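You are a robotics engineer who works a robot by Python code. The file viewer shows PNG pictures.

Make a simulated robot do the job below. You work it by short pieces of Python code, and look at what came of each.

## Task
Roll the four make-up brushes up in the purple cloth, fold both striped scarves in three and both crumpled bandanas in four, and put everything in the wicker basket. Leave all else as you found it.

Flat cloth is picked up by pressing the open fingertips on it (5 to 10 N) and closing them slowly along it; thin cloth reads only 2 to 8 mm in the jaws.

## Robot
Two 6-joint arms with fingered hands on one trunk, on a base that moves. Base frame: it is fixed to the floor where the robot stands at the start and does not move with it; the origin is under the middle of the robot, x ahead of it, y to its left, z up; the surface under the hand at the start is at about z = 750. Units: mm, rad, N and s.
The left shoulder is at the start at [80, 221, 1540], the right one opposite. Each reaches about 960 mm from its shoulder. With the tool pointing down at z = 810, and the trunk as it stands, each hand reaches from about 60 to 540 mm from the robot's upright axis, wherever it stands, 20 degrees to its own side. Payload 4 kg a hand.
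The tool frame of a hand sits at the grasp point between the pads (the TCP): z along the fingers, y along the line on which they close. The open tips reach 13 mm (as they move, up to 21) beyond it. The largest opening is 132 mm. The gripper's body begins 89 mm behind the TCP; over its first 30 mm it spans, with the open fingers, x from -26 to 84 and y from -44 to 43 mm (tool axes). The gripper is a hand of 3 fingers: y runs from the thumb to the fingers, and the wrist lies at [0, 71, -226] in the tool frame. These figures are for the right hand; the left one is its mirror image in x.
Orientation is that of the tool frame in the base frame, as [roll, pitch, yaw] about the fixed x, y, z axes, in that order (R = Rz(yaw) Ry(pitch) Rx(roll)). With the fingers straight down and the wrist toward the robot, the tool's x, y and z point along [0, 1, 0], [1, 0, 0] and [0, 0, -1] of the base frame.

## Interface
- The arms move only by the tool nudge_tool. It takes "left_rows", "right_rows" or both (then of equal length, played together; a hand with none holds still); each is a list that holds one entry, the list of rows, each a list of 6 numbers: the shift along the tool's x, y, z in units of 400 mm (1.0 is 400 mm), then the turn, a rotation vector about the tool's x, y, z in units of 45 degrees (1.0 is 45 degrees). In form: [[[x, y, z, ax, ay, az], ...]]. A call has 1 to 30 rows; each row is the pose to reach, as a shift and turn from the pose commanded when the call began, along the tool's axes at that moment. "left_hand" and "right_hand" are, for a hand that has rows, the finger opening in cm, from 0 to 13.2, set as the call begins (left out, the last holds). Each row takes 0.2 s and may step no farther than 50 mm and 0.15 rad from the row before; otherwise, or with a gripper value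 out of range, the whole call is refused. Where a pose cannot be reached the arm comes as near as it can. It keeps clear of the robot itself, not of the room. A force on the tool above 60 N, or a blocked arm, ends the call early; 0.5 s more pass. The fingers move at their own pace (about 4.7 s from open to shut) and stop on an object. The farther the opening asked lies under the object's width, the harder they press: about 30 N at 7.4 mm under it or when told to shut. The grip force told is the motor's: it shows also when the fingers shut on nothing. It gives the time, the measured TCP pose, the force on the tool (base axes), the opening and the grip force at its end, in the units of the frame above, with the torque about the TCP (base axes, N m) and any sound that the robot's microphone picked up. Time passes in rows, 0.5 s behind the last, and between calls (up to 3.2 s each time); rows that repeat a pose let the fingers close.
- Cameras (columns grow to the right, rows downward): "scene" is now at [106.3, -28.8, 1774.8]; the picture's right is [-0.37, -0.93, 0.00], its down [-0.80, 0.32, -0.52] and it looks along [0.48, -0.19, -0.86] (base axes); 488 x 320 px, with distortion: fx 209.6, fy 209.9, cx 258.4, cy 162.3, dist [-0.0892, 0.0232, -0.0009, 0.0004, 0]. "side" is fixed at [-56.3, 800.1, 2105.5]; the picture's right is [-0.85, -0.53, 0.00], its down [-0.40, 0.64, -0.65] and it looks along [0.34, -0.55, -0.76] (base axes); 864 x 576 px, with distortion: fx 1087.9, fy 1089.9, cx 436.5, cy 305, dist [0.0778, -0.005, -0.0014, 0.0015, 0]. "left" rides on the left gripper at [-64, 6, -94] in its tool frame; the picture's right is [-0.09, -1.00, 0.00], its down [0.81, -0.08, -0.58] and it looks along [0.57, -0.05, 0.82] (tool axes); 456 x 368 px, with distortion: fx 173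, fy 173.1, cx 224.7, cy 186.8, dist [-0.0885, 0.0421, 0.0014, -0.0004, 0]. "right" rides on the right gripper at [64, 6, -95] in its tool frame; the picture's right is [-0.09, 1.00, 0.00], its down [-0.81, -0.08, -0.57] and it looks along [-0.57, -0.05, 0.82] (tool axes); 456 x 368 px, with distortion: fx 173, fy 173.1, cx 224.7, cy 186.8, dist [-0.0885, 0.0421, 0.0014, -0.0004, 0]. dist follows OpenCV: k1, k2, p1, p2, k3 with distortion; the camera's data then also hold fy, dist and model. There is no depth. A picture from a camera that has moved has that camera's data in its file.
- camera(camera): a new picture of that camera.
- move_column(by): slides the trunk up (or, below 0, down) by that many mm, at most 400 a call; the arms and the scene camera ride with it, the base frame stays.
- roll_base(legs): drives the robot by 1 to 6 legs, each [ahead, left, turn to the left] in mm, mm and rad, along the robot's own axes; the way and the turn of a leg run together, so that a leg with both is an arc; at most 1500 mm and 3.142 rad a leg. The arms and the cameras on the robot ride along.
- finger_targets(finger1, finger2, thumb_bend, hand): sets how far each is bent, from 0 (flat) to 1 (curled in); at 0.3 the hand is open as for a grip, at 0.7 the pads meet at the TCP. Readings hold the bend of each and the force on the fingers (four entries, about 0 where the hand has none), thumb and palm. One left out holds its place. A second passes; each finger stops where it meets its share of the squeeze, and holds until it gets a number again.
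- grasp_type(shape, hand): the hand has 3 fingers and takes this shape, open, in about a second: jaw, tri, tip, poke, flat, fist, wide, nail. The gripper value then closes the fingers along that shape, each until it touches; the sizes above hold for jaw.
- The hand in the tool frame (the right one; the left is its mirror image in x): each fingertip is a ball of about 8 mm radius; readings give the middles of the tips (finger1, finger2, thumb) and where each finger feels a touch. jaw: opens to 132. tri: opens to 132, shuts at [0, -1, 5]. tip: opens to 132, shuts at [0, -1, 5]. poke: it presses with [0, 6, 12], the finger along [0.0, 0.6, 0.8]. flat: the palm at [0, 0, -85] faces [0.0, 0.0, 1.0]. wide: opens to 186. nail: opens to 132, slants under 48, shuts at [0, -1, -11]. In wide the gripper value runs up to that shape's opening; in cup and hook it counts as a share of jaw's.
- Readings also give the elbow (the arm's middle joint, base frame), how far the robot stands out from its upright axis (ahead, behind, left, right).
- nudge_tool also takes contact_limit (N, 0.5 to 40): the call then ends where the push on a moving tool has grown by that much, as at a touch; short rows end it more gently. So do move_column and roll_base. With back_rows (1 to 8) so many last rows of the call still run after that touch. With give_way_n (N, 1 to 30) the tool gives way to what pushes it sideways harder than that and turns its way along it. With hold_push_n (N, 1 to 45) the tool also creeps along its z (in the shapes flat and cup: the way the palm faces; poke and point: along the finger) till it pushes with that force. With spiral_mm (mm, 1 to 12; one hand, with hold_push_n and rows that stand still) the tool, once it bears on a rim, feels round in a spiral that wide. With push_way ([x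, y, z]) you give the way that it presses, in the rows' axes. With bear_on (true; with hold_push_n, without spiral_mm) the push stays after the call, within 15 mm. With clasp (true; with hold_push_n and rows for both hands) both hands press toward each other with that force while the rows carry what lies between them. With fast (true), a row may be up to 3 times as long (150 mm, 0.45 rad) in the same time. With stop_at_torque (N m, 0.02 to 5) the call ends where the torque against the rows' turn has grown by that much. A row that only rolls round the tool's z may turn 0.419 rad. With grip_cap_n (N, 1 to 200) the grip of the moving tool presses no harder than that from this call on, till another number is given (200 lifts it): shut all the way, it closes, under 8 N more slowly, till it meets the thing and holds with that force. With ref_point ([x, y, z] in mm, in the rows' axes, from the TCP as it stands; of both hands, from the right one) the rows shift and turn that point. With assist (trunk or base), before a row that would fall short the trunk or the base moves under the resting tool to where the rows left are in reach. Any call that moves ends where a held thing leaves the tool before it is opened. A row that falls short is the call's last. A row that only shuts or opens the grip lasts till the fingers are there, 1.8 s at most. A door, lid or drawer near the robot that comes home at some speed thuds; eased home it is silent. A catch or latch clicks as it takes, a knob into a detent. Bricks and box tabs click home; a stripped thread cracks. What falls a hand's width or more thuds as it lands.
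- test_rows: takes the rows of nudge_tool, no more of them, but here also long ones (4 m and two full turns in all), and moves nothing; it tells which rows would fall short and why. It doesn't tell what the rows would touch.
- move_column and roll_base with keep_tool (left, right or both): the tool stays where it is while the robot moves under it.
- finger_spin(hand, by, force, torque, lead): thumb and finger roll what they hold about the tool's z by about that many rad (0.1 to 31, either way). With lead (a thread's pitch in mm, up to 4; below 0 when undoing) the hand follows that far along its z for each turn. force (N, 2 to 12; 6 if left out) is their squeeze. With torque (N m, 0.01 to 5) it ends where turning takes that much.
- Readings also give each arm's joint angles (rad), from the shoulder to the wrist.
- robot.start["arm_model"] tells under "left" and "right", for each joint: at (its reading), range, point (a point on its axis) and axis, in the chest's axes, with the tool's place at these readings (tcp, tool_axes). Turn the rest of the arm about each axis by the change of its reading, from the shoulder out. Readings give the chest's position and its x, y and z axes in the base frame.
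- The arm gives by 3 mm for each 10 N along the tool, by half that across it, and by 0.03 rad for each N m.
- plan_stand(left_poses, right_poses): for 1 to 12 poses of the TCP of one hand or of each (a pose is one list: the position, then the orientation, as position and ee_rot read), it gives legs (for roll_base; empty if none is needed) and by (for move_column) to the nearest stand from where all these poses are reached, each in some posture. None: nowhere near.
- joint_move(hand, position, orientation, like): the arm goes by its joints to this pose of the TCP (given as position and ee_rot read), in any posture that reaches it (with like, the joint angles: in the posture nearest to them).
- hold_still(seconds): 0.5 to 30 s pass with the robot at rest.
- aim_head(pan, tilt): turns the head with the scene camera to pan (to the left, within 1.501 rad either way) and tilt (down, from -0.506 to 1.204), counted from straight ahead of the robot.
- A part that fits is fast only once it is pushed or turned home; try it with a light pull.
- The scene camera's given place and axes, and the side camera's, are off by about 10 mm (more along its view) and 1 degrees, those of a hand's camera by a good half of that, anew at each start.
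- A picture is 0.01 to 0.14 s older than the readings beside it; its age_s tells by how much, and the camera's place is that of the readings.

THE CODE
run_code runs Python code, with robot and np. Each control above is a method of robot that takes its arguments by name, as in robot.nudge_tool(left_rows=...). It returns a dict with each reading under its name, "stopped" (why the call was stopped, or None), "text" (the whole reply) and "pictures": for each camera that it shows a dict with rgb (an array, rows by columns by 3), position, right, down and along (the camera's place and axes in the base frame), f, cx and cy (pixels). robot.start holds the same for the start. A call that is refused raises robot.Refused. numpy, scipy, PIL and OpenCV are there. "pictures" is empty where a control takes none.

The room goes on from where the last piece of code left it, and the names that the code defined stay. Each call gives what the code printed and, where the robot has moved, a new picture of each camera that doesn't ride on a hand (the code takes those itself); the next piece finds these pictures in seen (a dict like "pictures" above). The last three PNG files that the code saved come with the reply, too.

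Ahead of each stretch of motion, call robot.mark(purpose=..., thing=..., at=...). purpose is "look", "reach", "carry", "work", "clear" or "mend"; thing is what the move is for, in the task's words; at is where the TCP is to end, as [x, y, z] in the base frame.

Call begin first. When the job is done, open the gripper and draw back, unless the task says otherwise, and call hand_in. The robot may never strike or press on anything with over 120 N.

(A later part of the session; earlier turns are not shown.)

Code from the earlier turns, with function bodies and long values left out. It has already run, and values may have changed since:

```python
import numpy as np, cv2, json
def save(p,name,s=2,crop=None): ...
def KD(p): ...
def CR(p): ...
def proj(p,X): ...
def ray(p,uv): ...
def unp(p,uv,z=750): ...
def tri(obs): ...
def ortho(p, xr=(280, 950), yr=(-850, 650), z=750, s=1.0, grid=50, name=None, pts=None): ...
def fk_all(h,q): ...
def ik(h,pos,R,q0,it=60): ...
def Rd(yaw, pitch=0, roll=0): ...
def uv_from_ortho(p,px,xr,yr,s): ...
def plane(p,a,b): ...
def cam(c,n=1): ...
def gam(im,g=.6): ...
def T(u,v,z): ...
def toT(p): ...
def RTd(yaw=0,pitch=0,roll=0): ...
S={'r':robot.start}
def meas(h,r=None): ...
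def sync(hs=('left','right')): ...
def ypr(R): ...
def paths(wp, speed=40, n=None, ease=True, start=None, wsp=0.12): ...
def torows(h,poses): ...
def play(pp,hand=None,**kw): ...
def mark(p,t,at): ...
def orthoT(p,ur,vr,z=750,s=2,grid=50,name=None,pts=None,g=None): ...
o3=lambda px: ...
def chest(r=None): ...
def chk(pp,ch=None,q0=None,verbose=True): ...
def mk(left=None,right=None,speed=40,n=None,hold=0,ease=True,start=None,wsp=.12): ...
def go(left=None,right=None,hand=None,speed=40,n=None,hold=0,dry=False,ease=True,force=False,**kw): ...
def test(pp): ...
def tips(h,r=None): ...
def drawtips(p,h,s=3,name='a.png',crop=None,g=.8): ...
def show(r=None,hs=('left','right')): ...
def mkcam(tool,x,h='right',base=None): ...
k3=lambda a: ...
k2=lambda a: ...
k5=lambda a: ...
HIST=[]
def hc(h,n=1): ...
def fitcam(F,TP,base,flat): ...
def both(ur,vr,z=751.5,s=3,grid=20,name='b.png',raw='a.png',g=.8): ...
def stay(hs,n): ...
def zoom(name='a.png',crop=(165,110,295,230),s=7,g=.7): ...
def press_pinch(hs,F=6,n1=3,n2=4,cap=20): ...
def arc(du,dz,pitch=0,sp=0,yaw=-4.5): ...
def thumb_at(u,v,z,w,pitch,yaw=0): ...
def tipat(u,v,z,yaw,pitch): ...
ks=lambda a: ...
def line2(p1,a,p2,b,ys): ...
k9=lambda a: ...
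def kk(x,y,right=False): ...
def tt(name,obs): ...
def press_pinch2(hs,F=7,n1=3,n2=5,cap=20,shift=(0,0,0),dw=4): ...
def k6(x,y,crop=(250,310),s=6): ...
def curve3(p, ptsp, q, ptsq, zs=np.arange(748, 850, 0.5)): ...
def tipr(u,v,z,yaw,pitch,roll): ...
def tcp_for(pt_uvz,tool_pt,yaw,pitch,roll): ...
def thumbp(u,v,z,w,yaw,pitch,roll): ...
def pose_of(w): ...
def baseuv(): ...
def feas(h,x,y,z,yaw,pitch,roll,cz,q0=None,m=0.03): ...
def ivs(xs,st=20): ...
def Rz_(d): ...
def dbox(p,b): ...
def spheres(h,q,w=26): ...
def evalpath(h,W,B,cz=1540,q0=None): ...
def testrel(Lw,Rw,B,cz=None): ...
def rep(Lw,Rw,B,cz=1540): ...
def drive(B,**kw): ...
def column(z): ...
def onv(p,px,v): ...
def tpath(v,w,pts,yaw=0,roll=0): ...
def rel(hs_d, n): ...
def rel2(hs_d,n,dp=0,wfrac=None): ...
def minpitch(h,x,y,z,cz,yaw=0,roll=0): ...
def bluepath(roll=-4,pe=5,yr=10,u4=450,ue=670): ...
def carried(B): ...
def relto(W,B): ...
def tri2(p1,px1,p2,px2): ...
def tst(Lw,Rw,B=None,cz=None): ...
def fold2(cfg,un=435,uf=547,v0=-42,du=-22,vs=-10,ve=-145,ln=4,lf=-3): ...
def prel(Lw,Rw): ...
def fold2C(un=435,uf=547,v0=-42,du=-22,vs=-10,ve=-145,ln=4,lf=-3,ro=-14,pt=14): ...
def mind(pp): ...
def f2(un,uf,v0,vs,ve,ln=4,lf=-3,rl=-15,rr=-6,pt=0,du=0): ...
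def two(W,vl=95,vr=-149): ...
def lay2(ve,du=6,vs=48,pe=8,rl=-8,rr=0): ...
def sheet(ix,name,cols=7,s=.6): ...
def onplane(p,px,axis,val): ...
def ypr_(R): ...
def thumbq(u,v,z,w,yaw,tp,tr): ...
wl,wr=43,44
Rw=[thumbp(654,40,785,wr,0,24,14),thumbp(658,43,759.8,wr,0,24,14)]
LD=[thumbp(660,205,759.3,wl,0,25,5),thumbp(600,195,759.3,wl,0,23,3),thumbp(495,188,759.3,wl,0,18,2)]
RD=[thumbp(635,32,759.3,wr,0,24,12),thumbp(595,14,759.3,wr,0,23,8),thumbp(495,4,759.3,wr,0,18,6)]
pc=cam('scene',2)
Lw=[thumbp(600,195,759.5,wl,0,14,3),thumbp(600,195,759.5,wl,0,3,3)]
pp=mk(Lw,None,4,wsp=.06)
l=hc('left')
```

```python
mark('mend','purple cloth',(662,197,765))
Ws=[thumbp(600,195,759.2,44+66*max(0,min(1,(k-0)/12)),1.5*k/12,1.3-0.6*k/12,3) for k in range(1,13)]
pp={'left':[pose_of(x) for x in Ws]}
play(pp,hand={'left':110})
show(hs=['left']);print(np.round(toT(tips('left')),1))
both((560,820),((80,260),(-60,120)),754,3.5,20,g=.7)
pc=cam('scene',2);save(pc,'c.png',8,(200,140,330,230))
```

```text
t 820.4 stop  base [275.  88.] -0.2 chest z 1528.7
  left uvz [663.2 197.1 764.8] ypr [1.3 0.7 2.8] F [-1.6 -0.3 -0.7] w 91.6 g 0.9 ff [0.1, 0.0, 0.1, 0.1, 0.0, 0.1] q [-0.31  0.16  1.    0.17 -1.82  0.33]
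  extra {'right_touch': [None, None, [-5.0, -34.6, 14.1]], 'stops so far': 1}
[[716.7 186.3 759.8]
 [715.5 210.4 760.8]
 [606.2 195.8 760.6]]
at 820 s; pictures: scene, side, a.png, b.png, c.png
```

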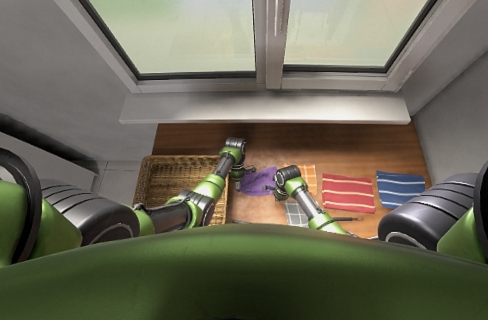

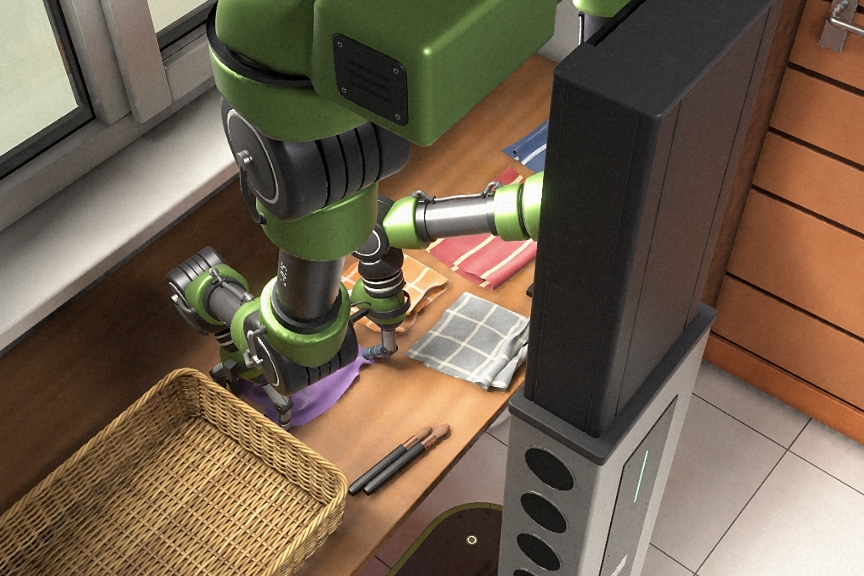

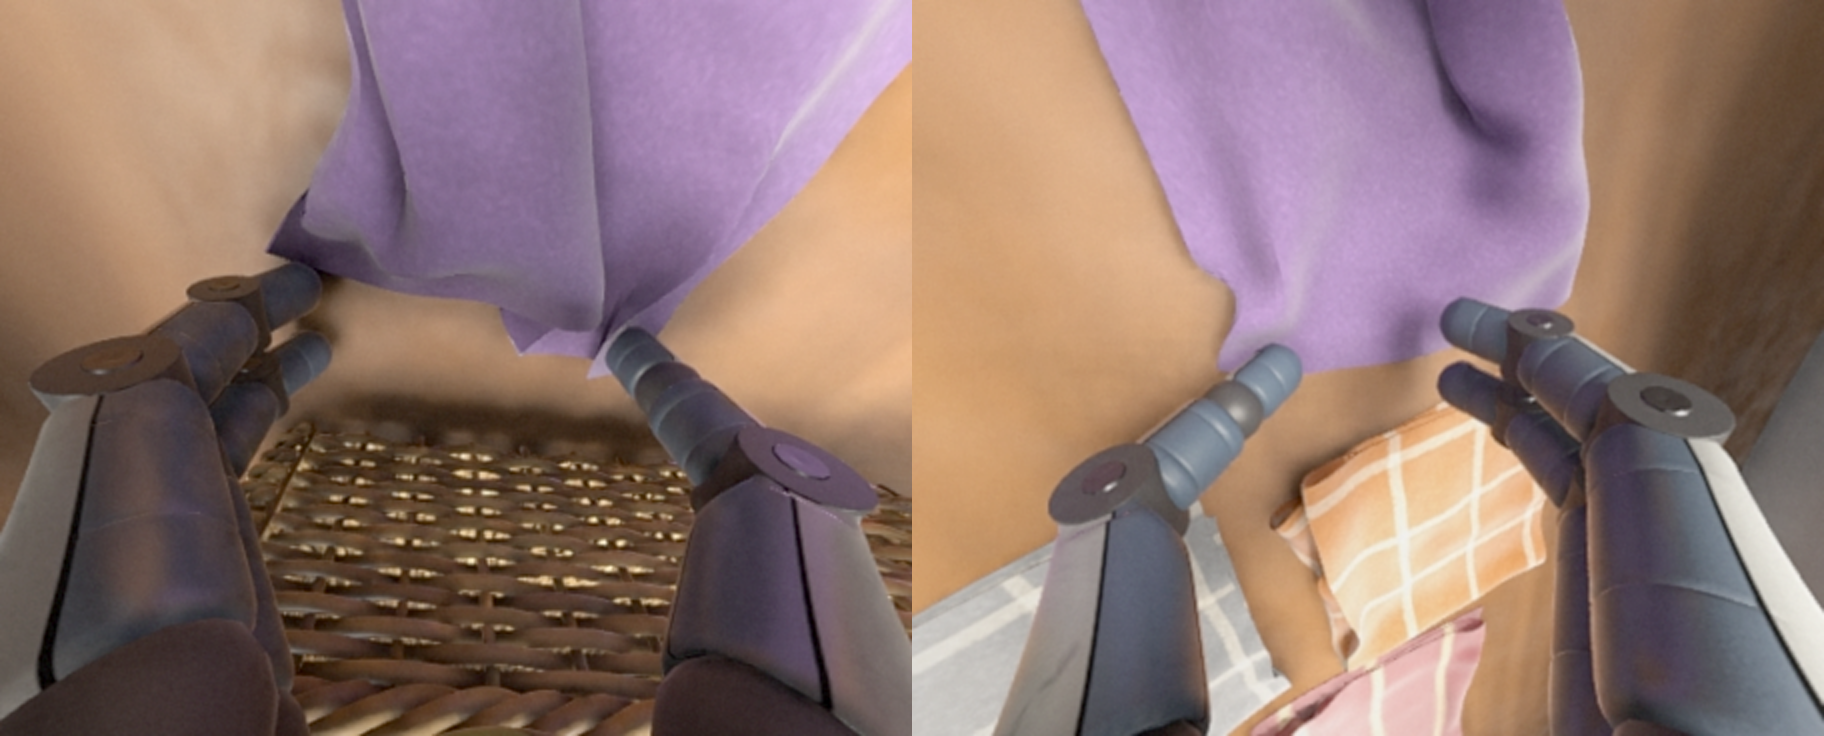

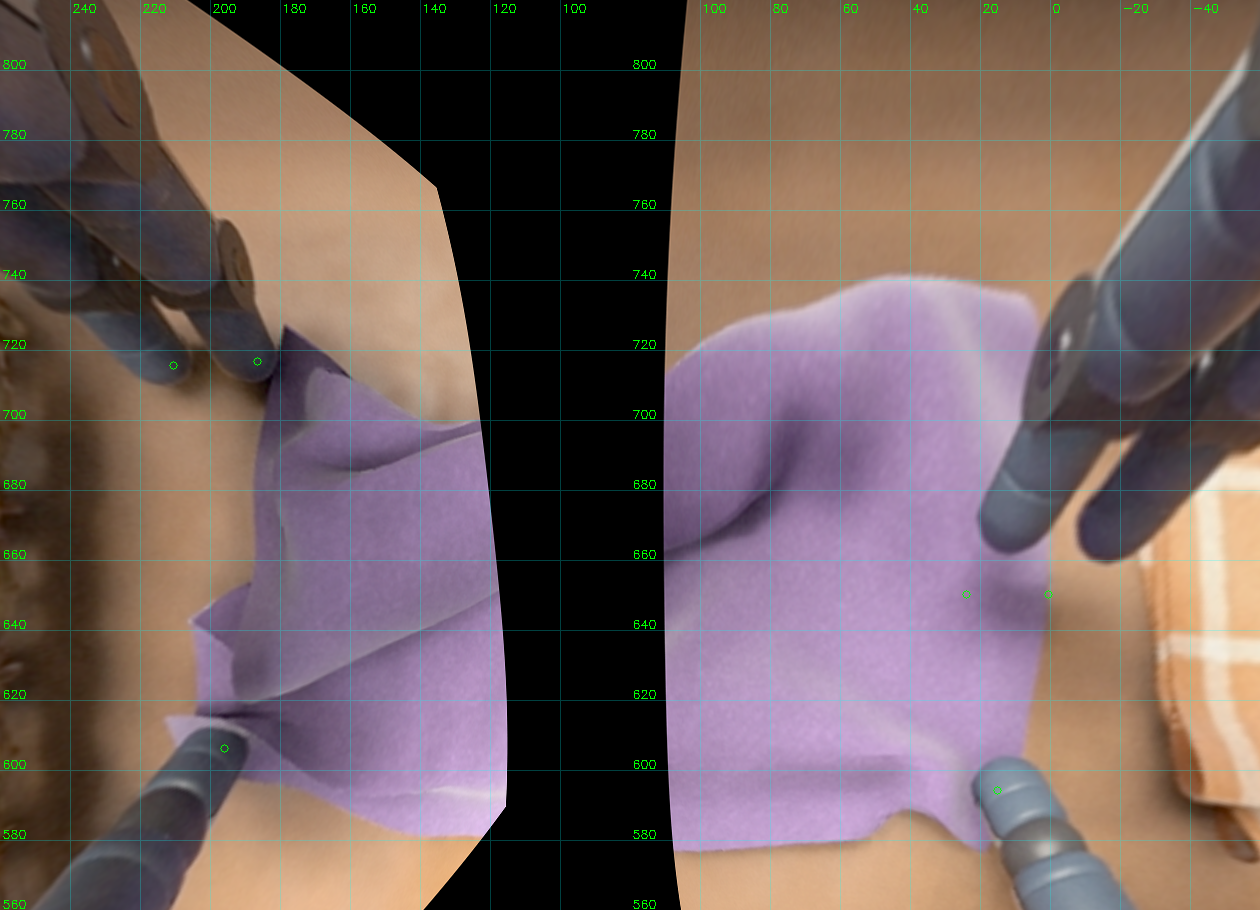

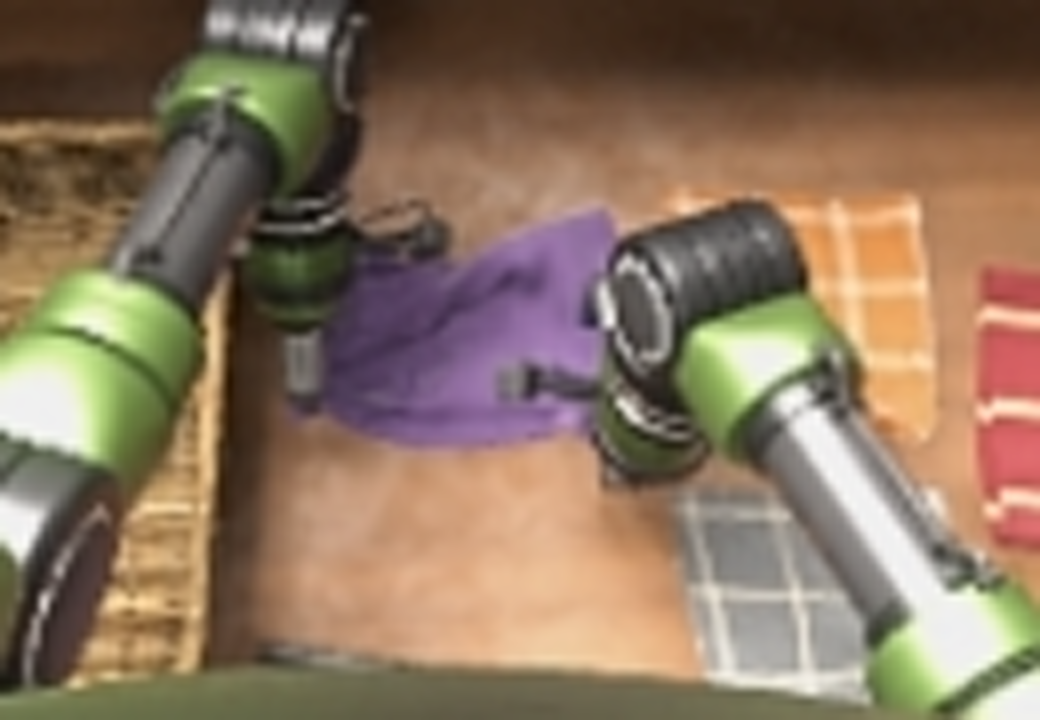

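```python
r=robot.camera(camera='left');print([k for k in r.keys()][:40])
if 'left_fingertips' in r:
    S['r']=r if 'chest position' in r else S['r']
    show(hs=['left']);print(np.round(toT(tips('left')),1))
l=hc('left');save(gam(l['rgb'],.7),'c.png',2)
ps=cam('side',3);save(gam(ps['rgb'],.8),'a.png',5,(200,310,420,450))
```

```text
['stopped', 'text', 'taken', 'pictures']
at 820 s; pictures: c.png, a.png
```

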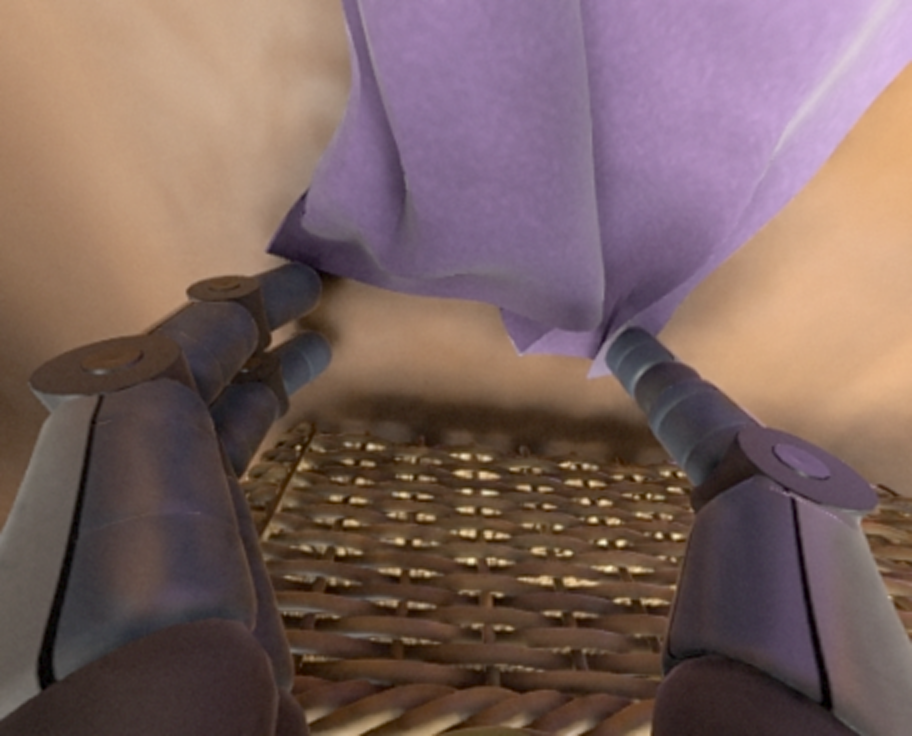

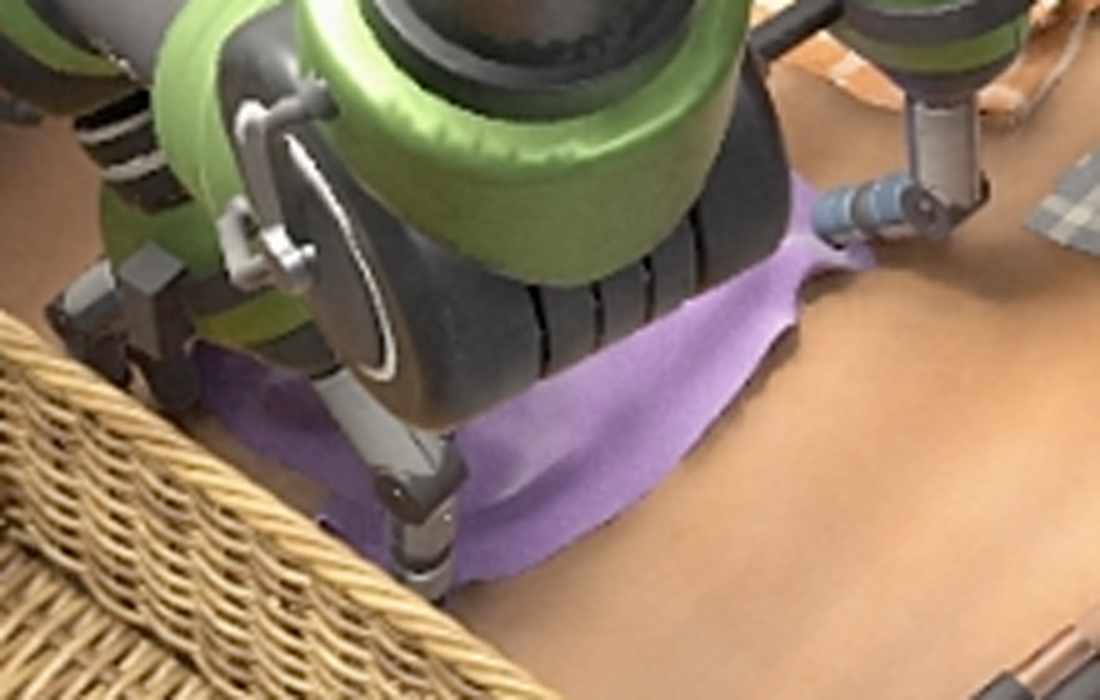

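```python
wl=92
mark('mend','purple cloth',(660,190,783))
Lw=[thumbp(604,195,771,wl,0,10,3),thumbp(611,191,759.3,wl,0,21,3)]
pp=mk(Lw,None,10,wsp=.09);print(len(pp['left']));test(pp)
play(pp,hand={'left':92})
show();print(np.round(toT(tips('left')),1))
l=hc('left');save(gam(l['rgb'],.7),'c.png',2)
```

```text
6
test 6 rows: ['every row is in reach']
t 822.0 stop  base [275.  88.] -0.2 chest z 1528.8
  left uvz [659.1 190.7 783.9] ypr [ 0.3 20.6  3.1] F [-1.5  1.1  3.1] w 91.3 g 0.1 ff [0.0, 0.1, 0.1, 0.1, 2.3, 0.0] q [-0.42 -0.1   1.39  0.09 -1.62  0.42]
  right uvz [620.7  13.1 776.7] ypr [-0.1 23.   8. ] F [ 1.  -0.   4.2] w 44.3 g 0.0 ff [0.0, 0.1, 0.0, 0.0, 2.4, 0.1] q [-0.45 -0.22  1.47  0.25 -1.46  0.37]
  extra {'left_touch': [None, None, [-5.3, -60.6, 12.8]], 'right_touch': [None, None, [-4.7, -34.1, 14.6]], 'stops so far': 1}
[[711.9 178.4 798.1]
 [711.7 202.5 798.8]
 [609.5 191.9 761.4]]
at 822 s; pictures: scene, side, c.png
```

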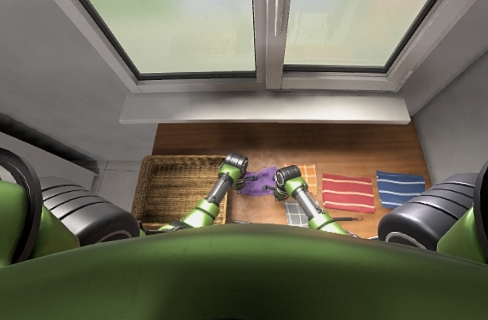

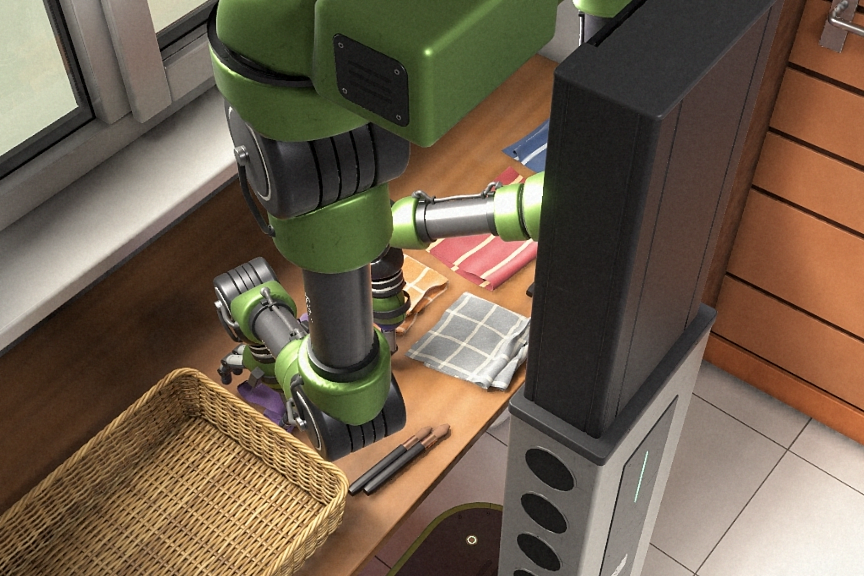

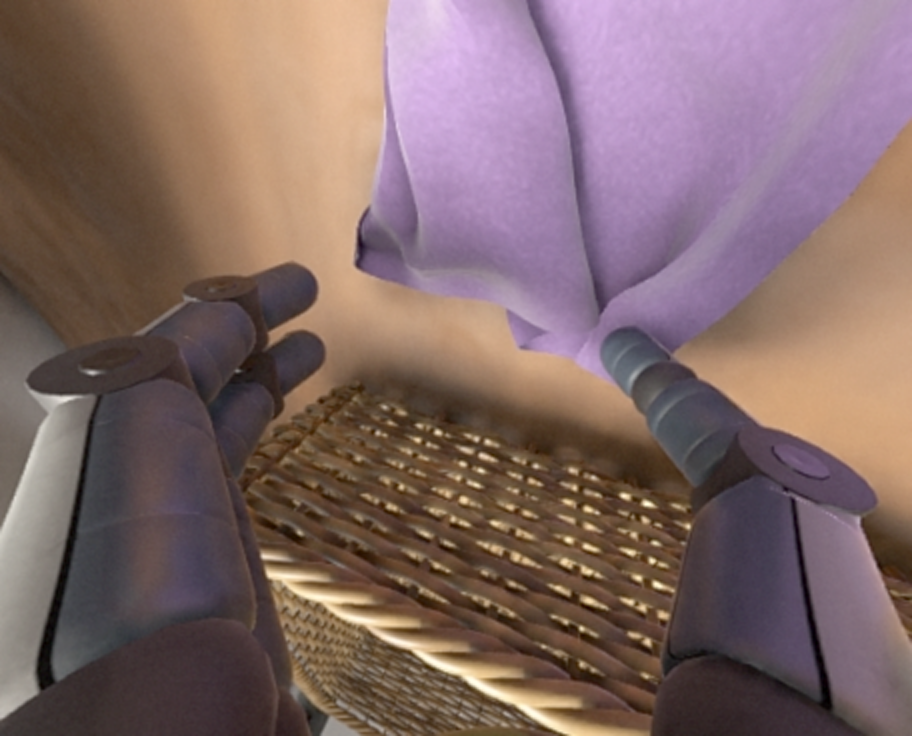

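```python
wl=91.5
LD=[thumbp(560,193,759.3,wl,0,22,3),thumbp(487,192,759.3,wl,0,20,3)]
RD=[thumbp(558,10,759.3,wr,0,26,8),thumbp(489,5,759.3,wr,0,26,7)]
mark('mend','purple cloth',LD[1][:3])
pp=mk(LD,RD,14);test(pp);print(mind(pp));print(tst(LD,RD))
play(pp)
show();print(np.round(toT(tips('left')),1),np.round(toT(tips('right')),1))
both((460,760),((80,260),(-60,120)),754,3.2,20,g=.7)
pc=cam('scene',2);save(pc,'c.png',8,(200,140,330,230))
```

```text
test 11 rows: ['every row is in reach']
[32 32 32 32 32 32 32 32 33 33 34]
['every row is in reach']
t 824.8 stop  base [275.  88.] -0.2 chest z 1528.8
  left uvz [536.1 191.4 783.2] ypr [ 0.2 20.1  3. ] F [1.  0.2 5. ] w 90.9 g 0.0 ff [0.0, 0.0, 0.0, 0.0, 3.9, 0.0] q [-0.64 -0.37  1.61  0.17 -1.55  0.62]
  right uvz [514.    3.4 778. ] ypr [ 0.1 25.8  6.7] F [1.8 0.1 5.7] w 44.5 g 0.1 ff [0.0, 0.0, 0.0, 0.1, 2.4, 0.1] q [-0.73 -0.47  1.64  0.26 -1.3   0.63]
  extra {'left_touch': [None, None, [-4.8, -61.0, 13.2]], 'right_touch': [None, None, [-5.9, -34.3, 14.8]], 'stops so far': 1}
[[589.  179.  797. ]
 [589.  203.1 797.7]
 [486.4 192.7 761.2]] [[542.9  14.2 787.7]
 [542.9  -9.3 784.8]
 [488.    4.9 761.4]]
at 825 s; pictures: scene, side, a.png, b.png, c.png
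```

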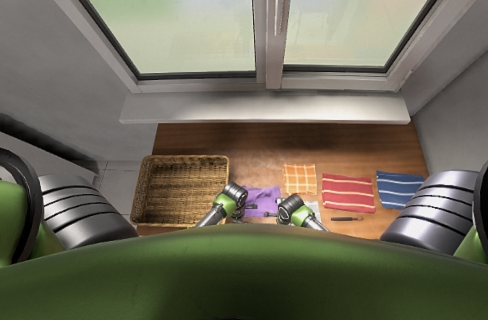

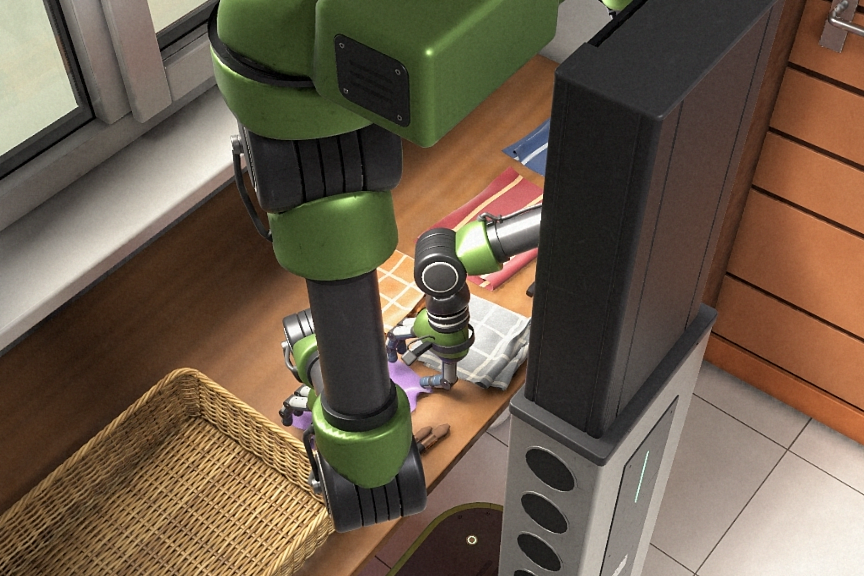

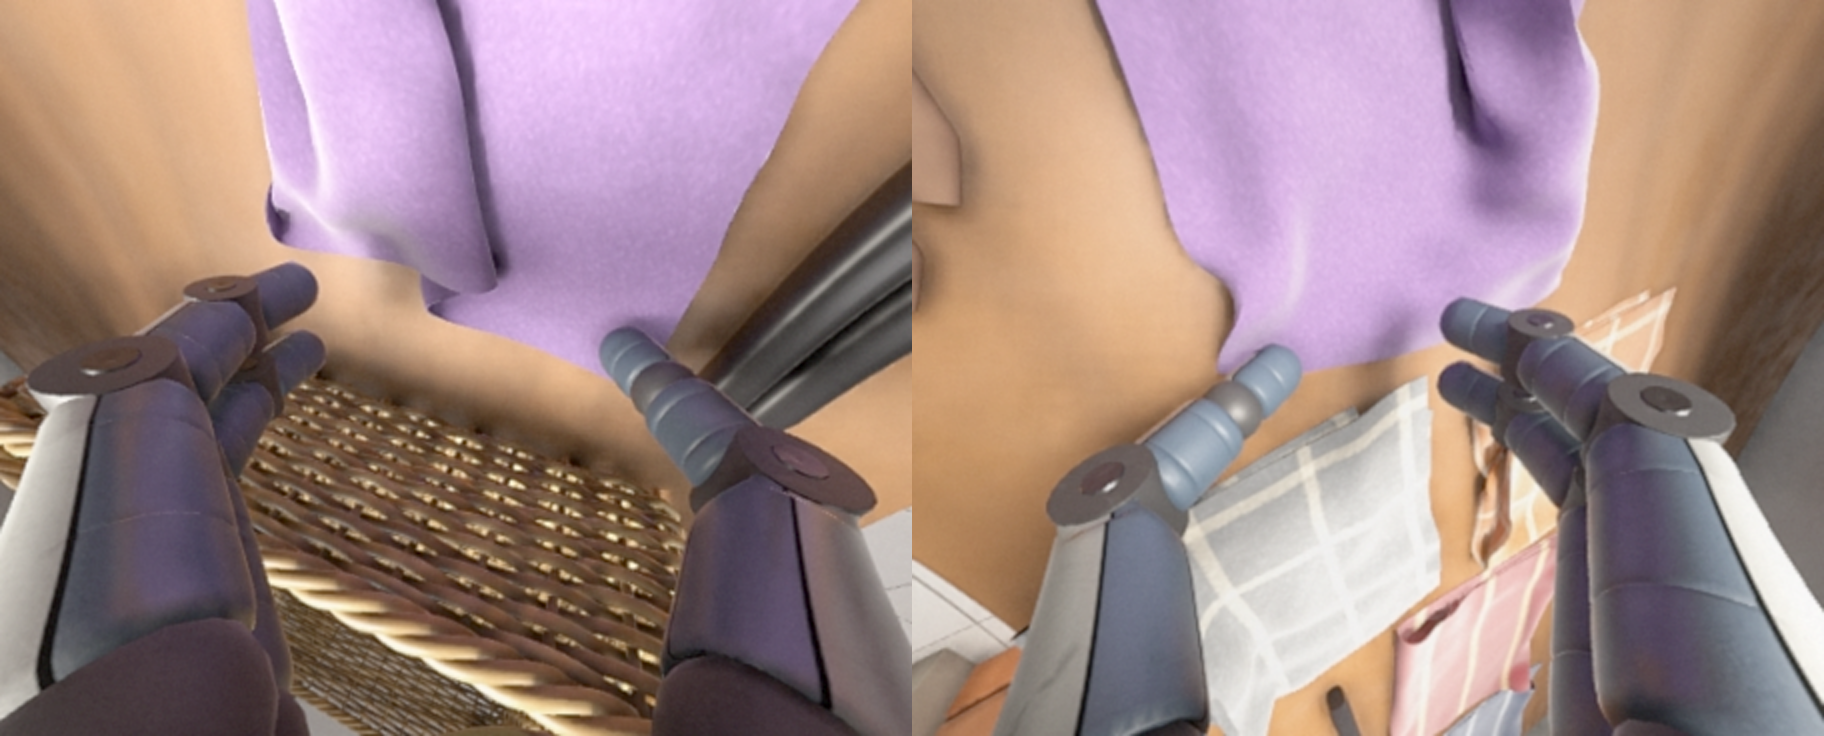

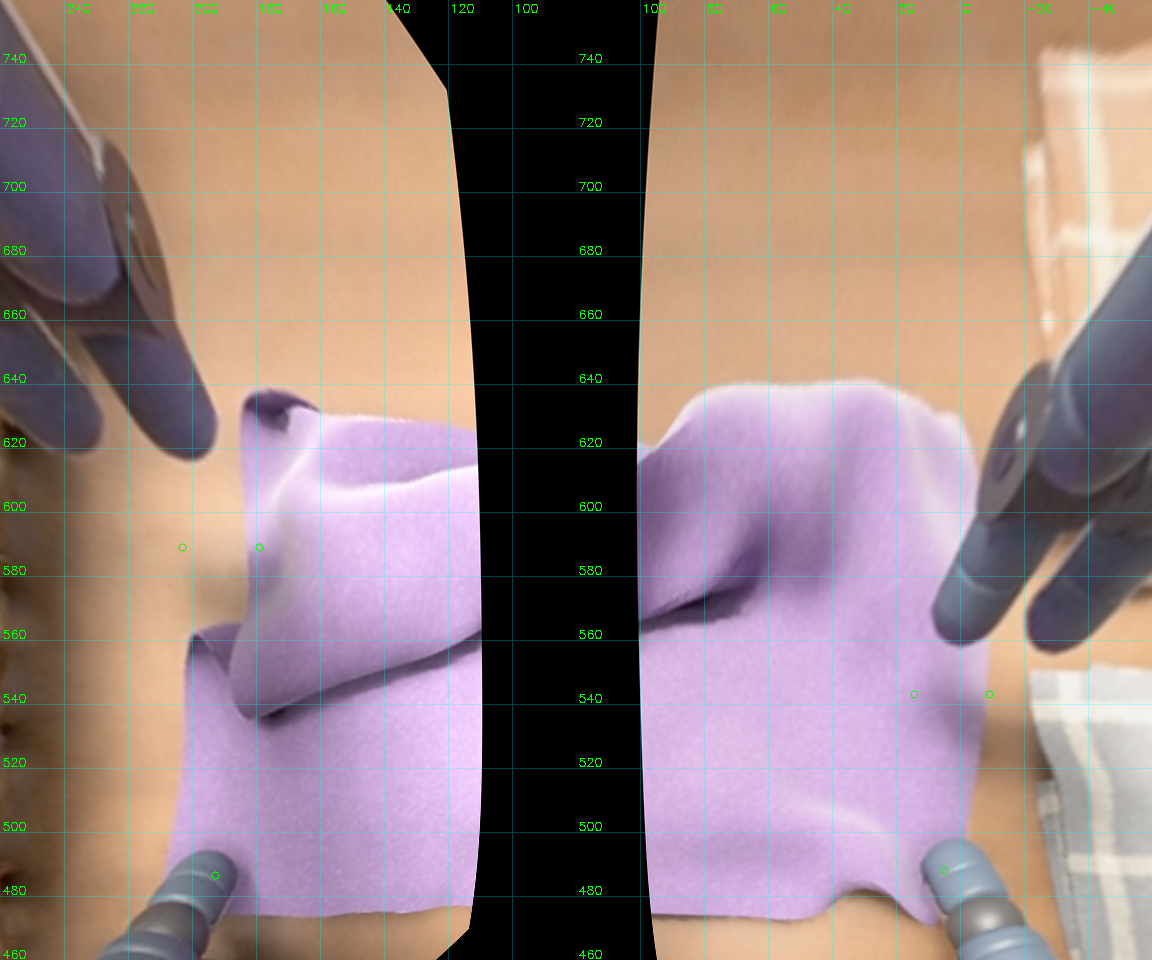

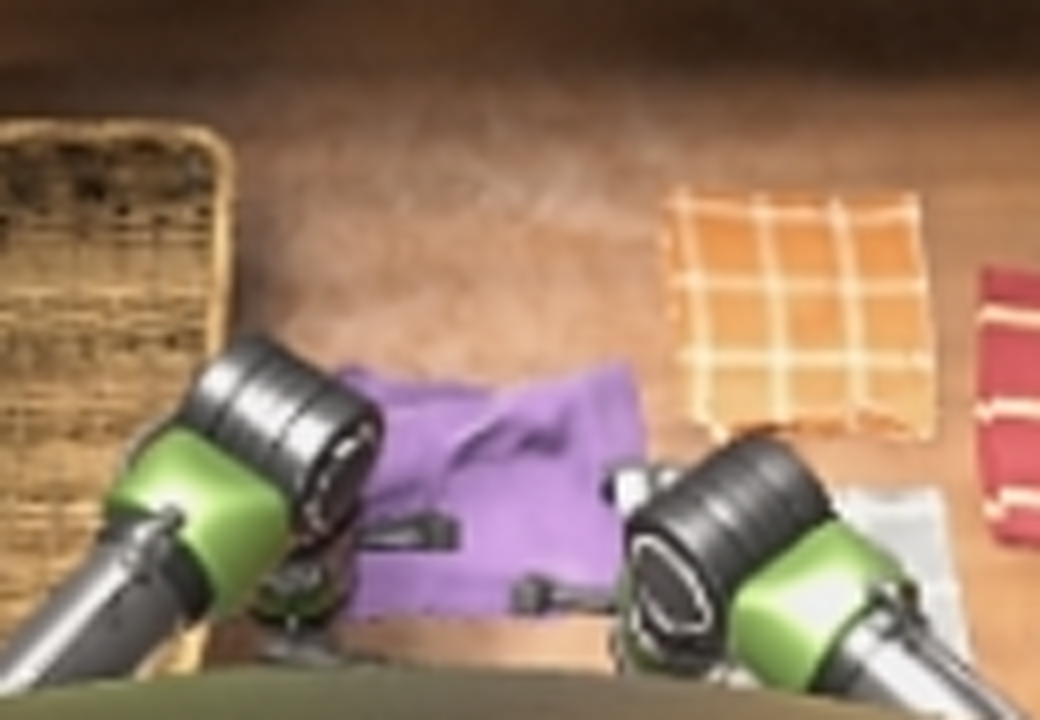

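```python
print(len(HIST))
sheet(list(range(110,150)),'a.png');sheet(list(range(150,192)),'b.png')
save(robot.start['pictures']['side'],'c.png',1.3)
```

```text
396
at 825 s; pictures: a.png, b.png, c.png
```

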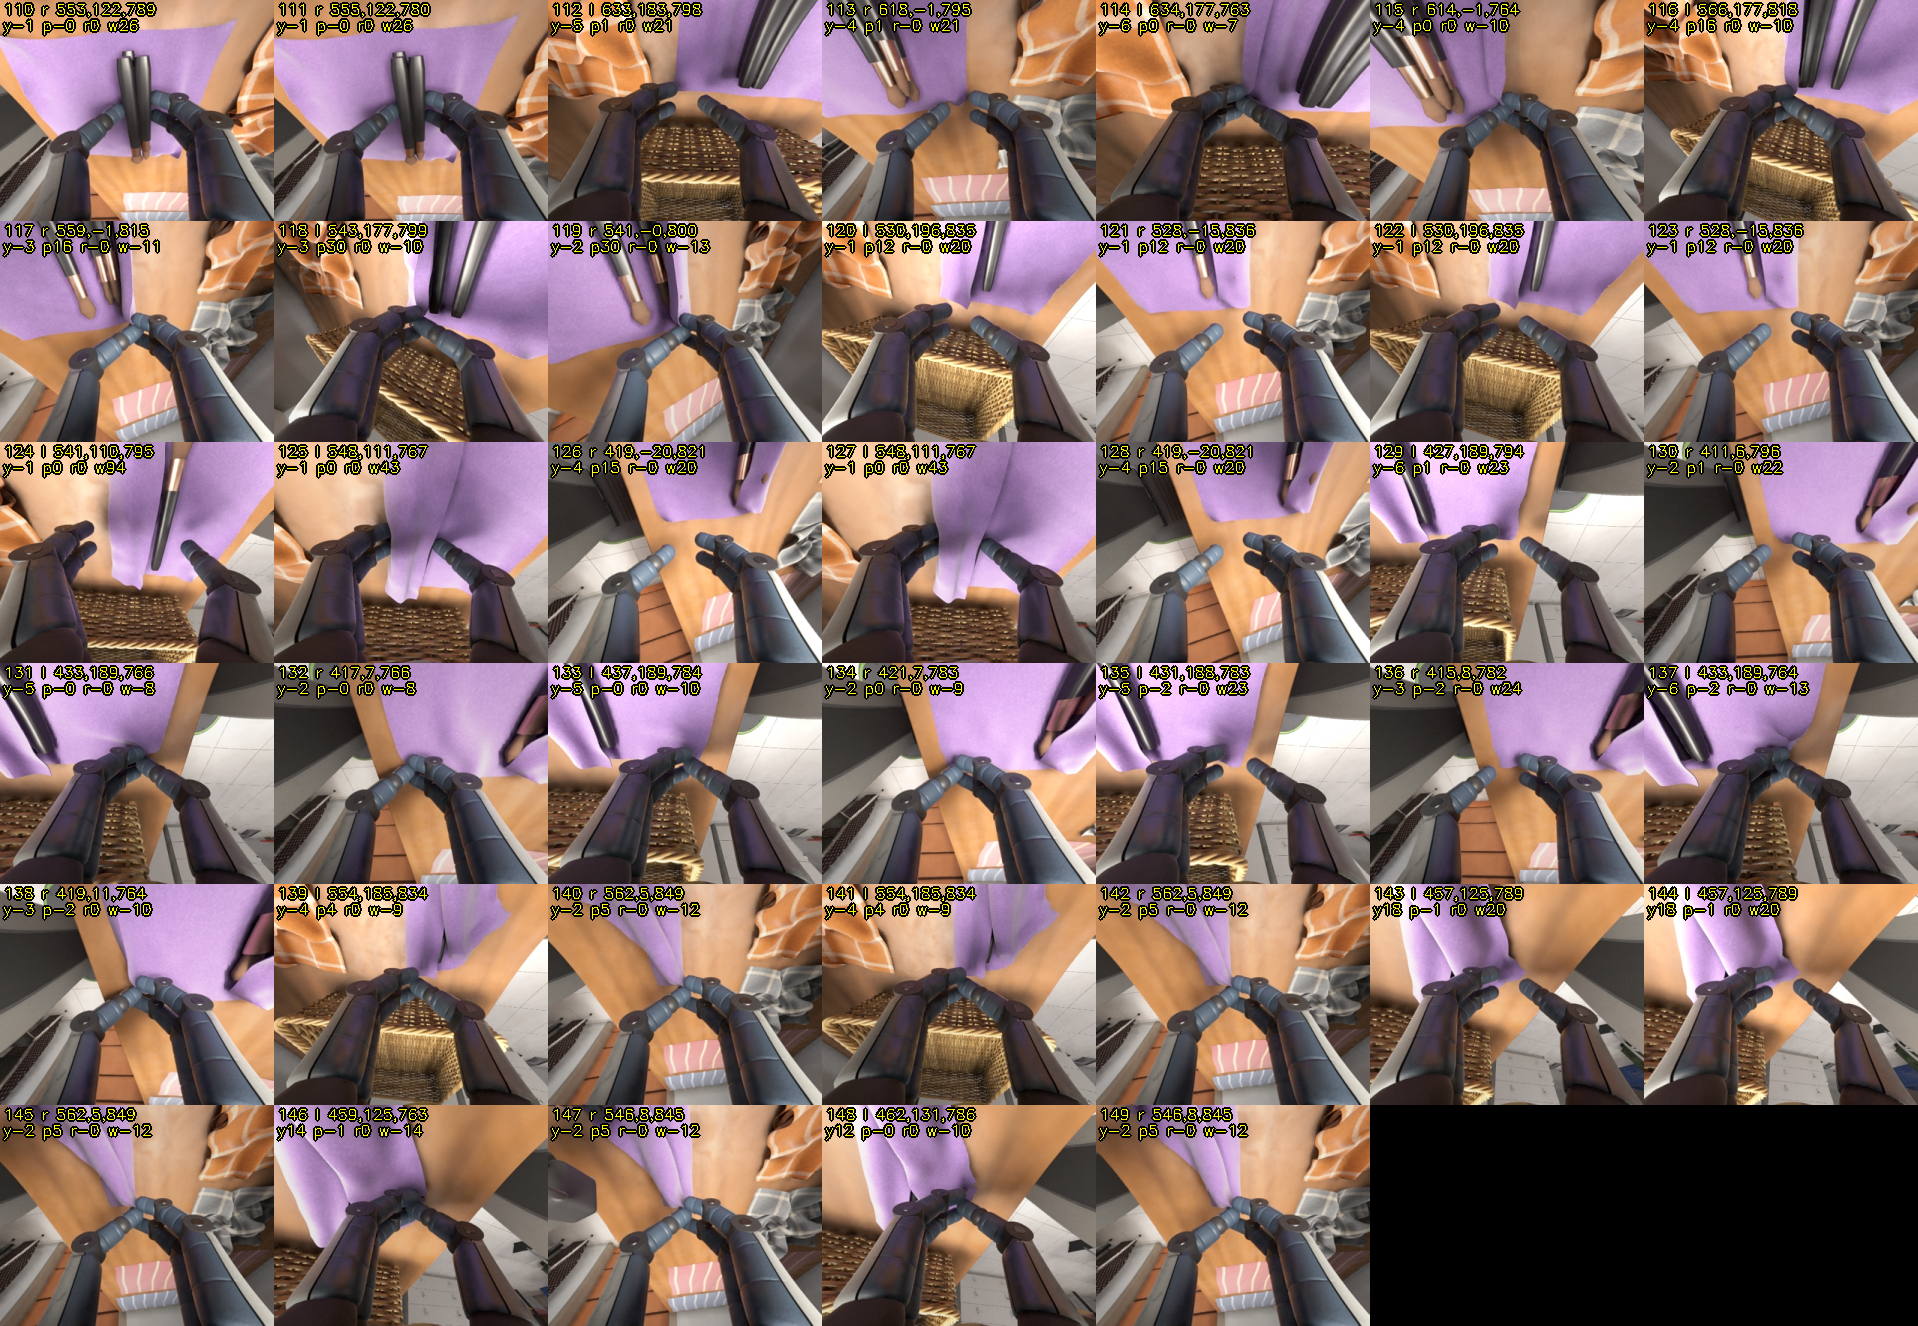

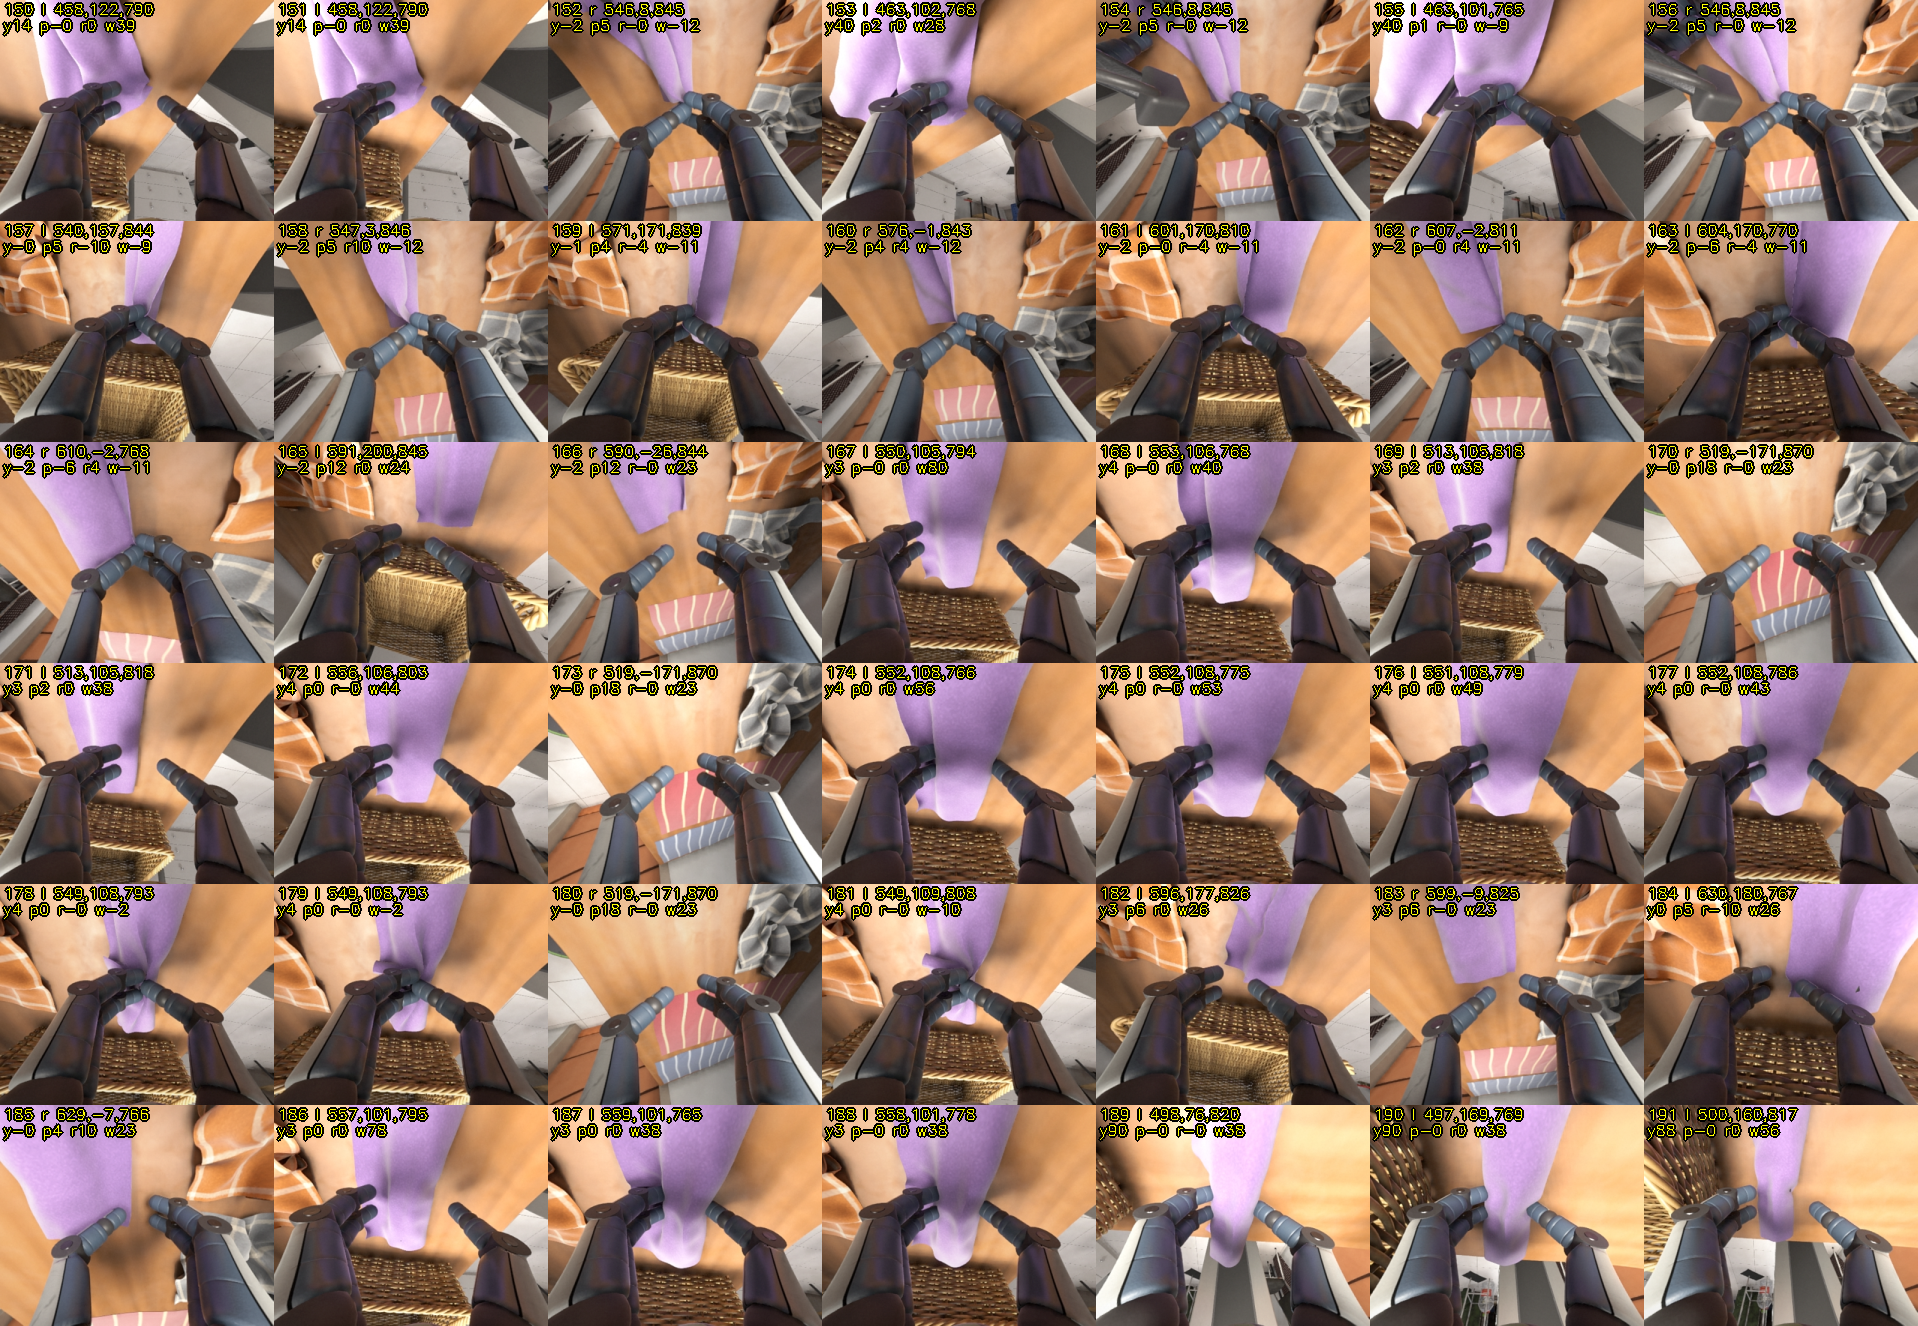

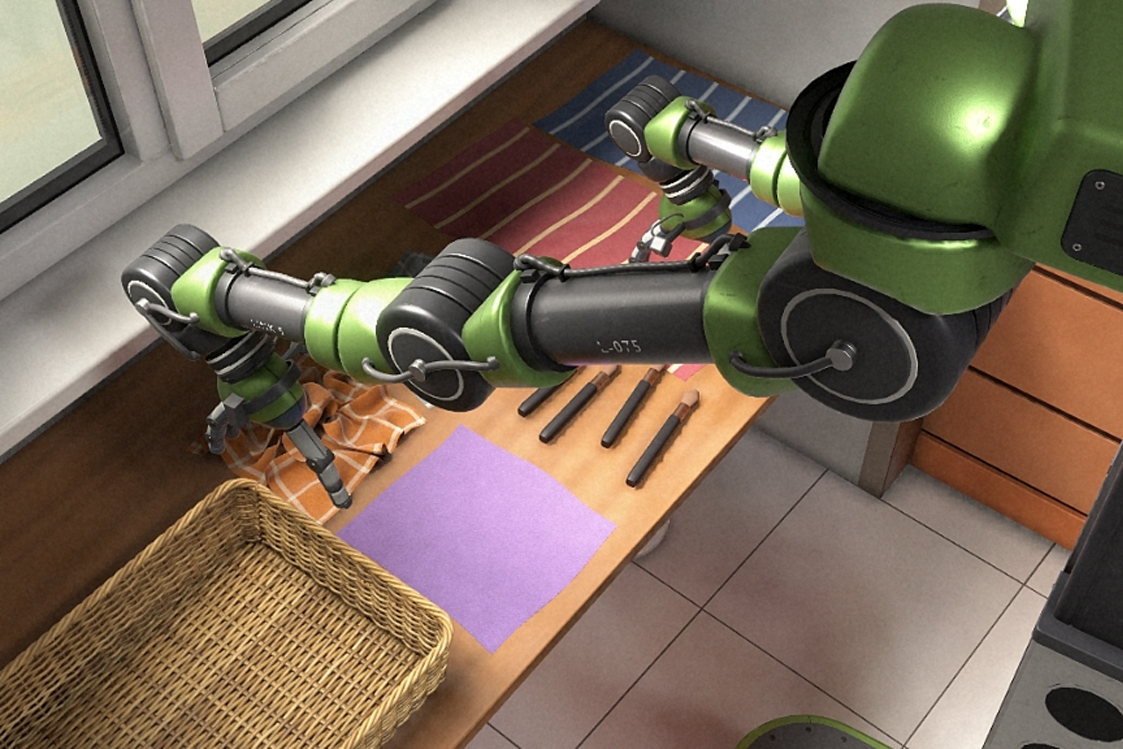

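```python
mark('reach','purple cloth',(507,99,767))
Lw=[(530,191,795,0,15,2),(512,189.5,796,0,4,0),(507,189,785,0,1,0),(507,189,769,0,1,0)]
Rw=[(513,4,788,0,20,5),(509,8,786,0,5,1),(507,9,779,0,1,0),(507,9,769,0,1,0)]
pp=mk(Lw,Rw,6,wsp=.07);print(len(pp['left']));test(pp);print(mind(pp));print(tst(Lw,Rw))
LL=[(515,189,800,0,4,0),(560,189,880,0,15,0),(590,189,985,0,36,0)]
RL=[(515,9,800,0,4,0),(560,9,880,0,15,0),(590,9,985,0,36,0)]
LL2=[(610,189,960,0,36,0),(640,189,935,0,36,0),(800,189,785,0,40,0),(850,189,790,0,42,0)]
RL2=[(u,9,z,a,b,c) for u,v,z,a,b,c in LL2]
print(tst(Lw+LL+LL2,Rw+RL+RL2))
```

```text
13
test 13 rows: ['every row is in reach']
[33 32 29 27 23 19 17 15 13 12 12 12 12]
['every row is in reach']
['every row is in reach']
at 825 s; pictures: scene, side
```

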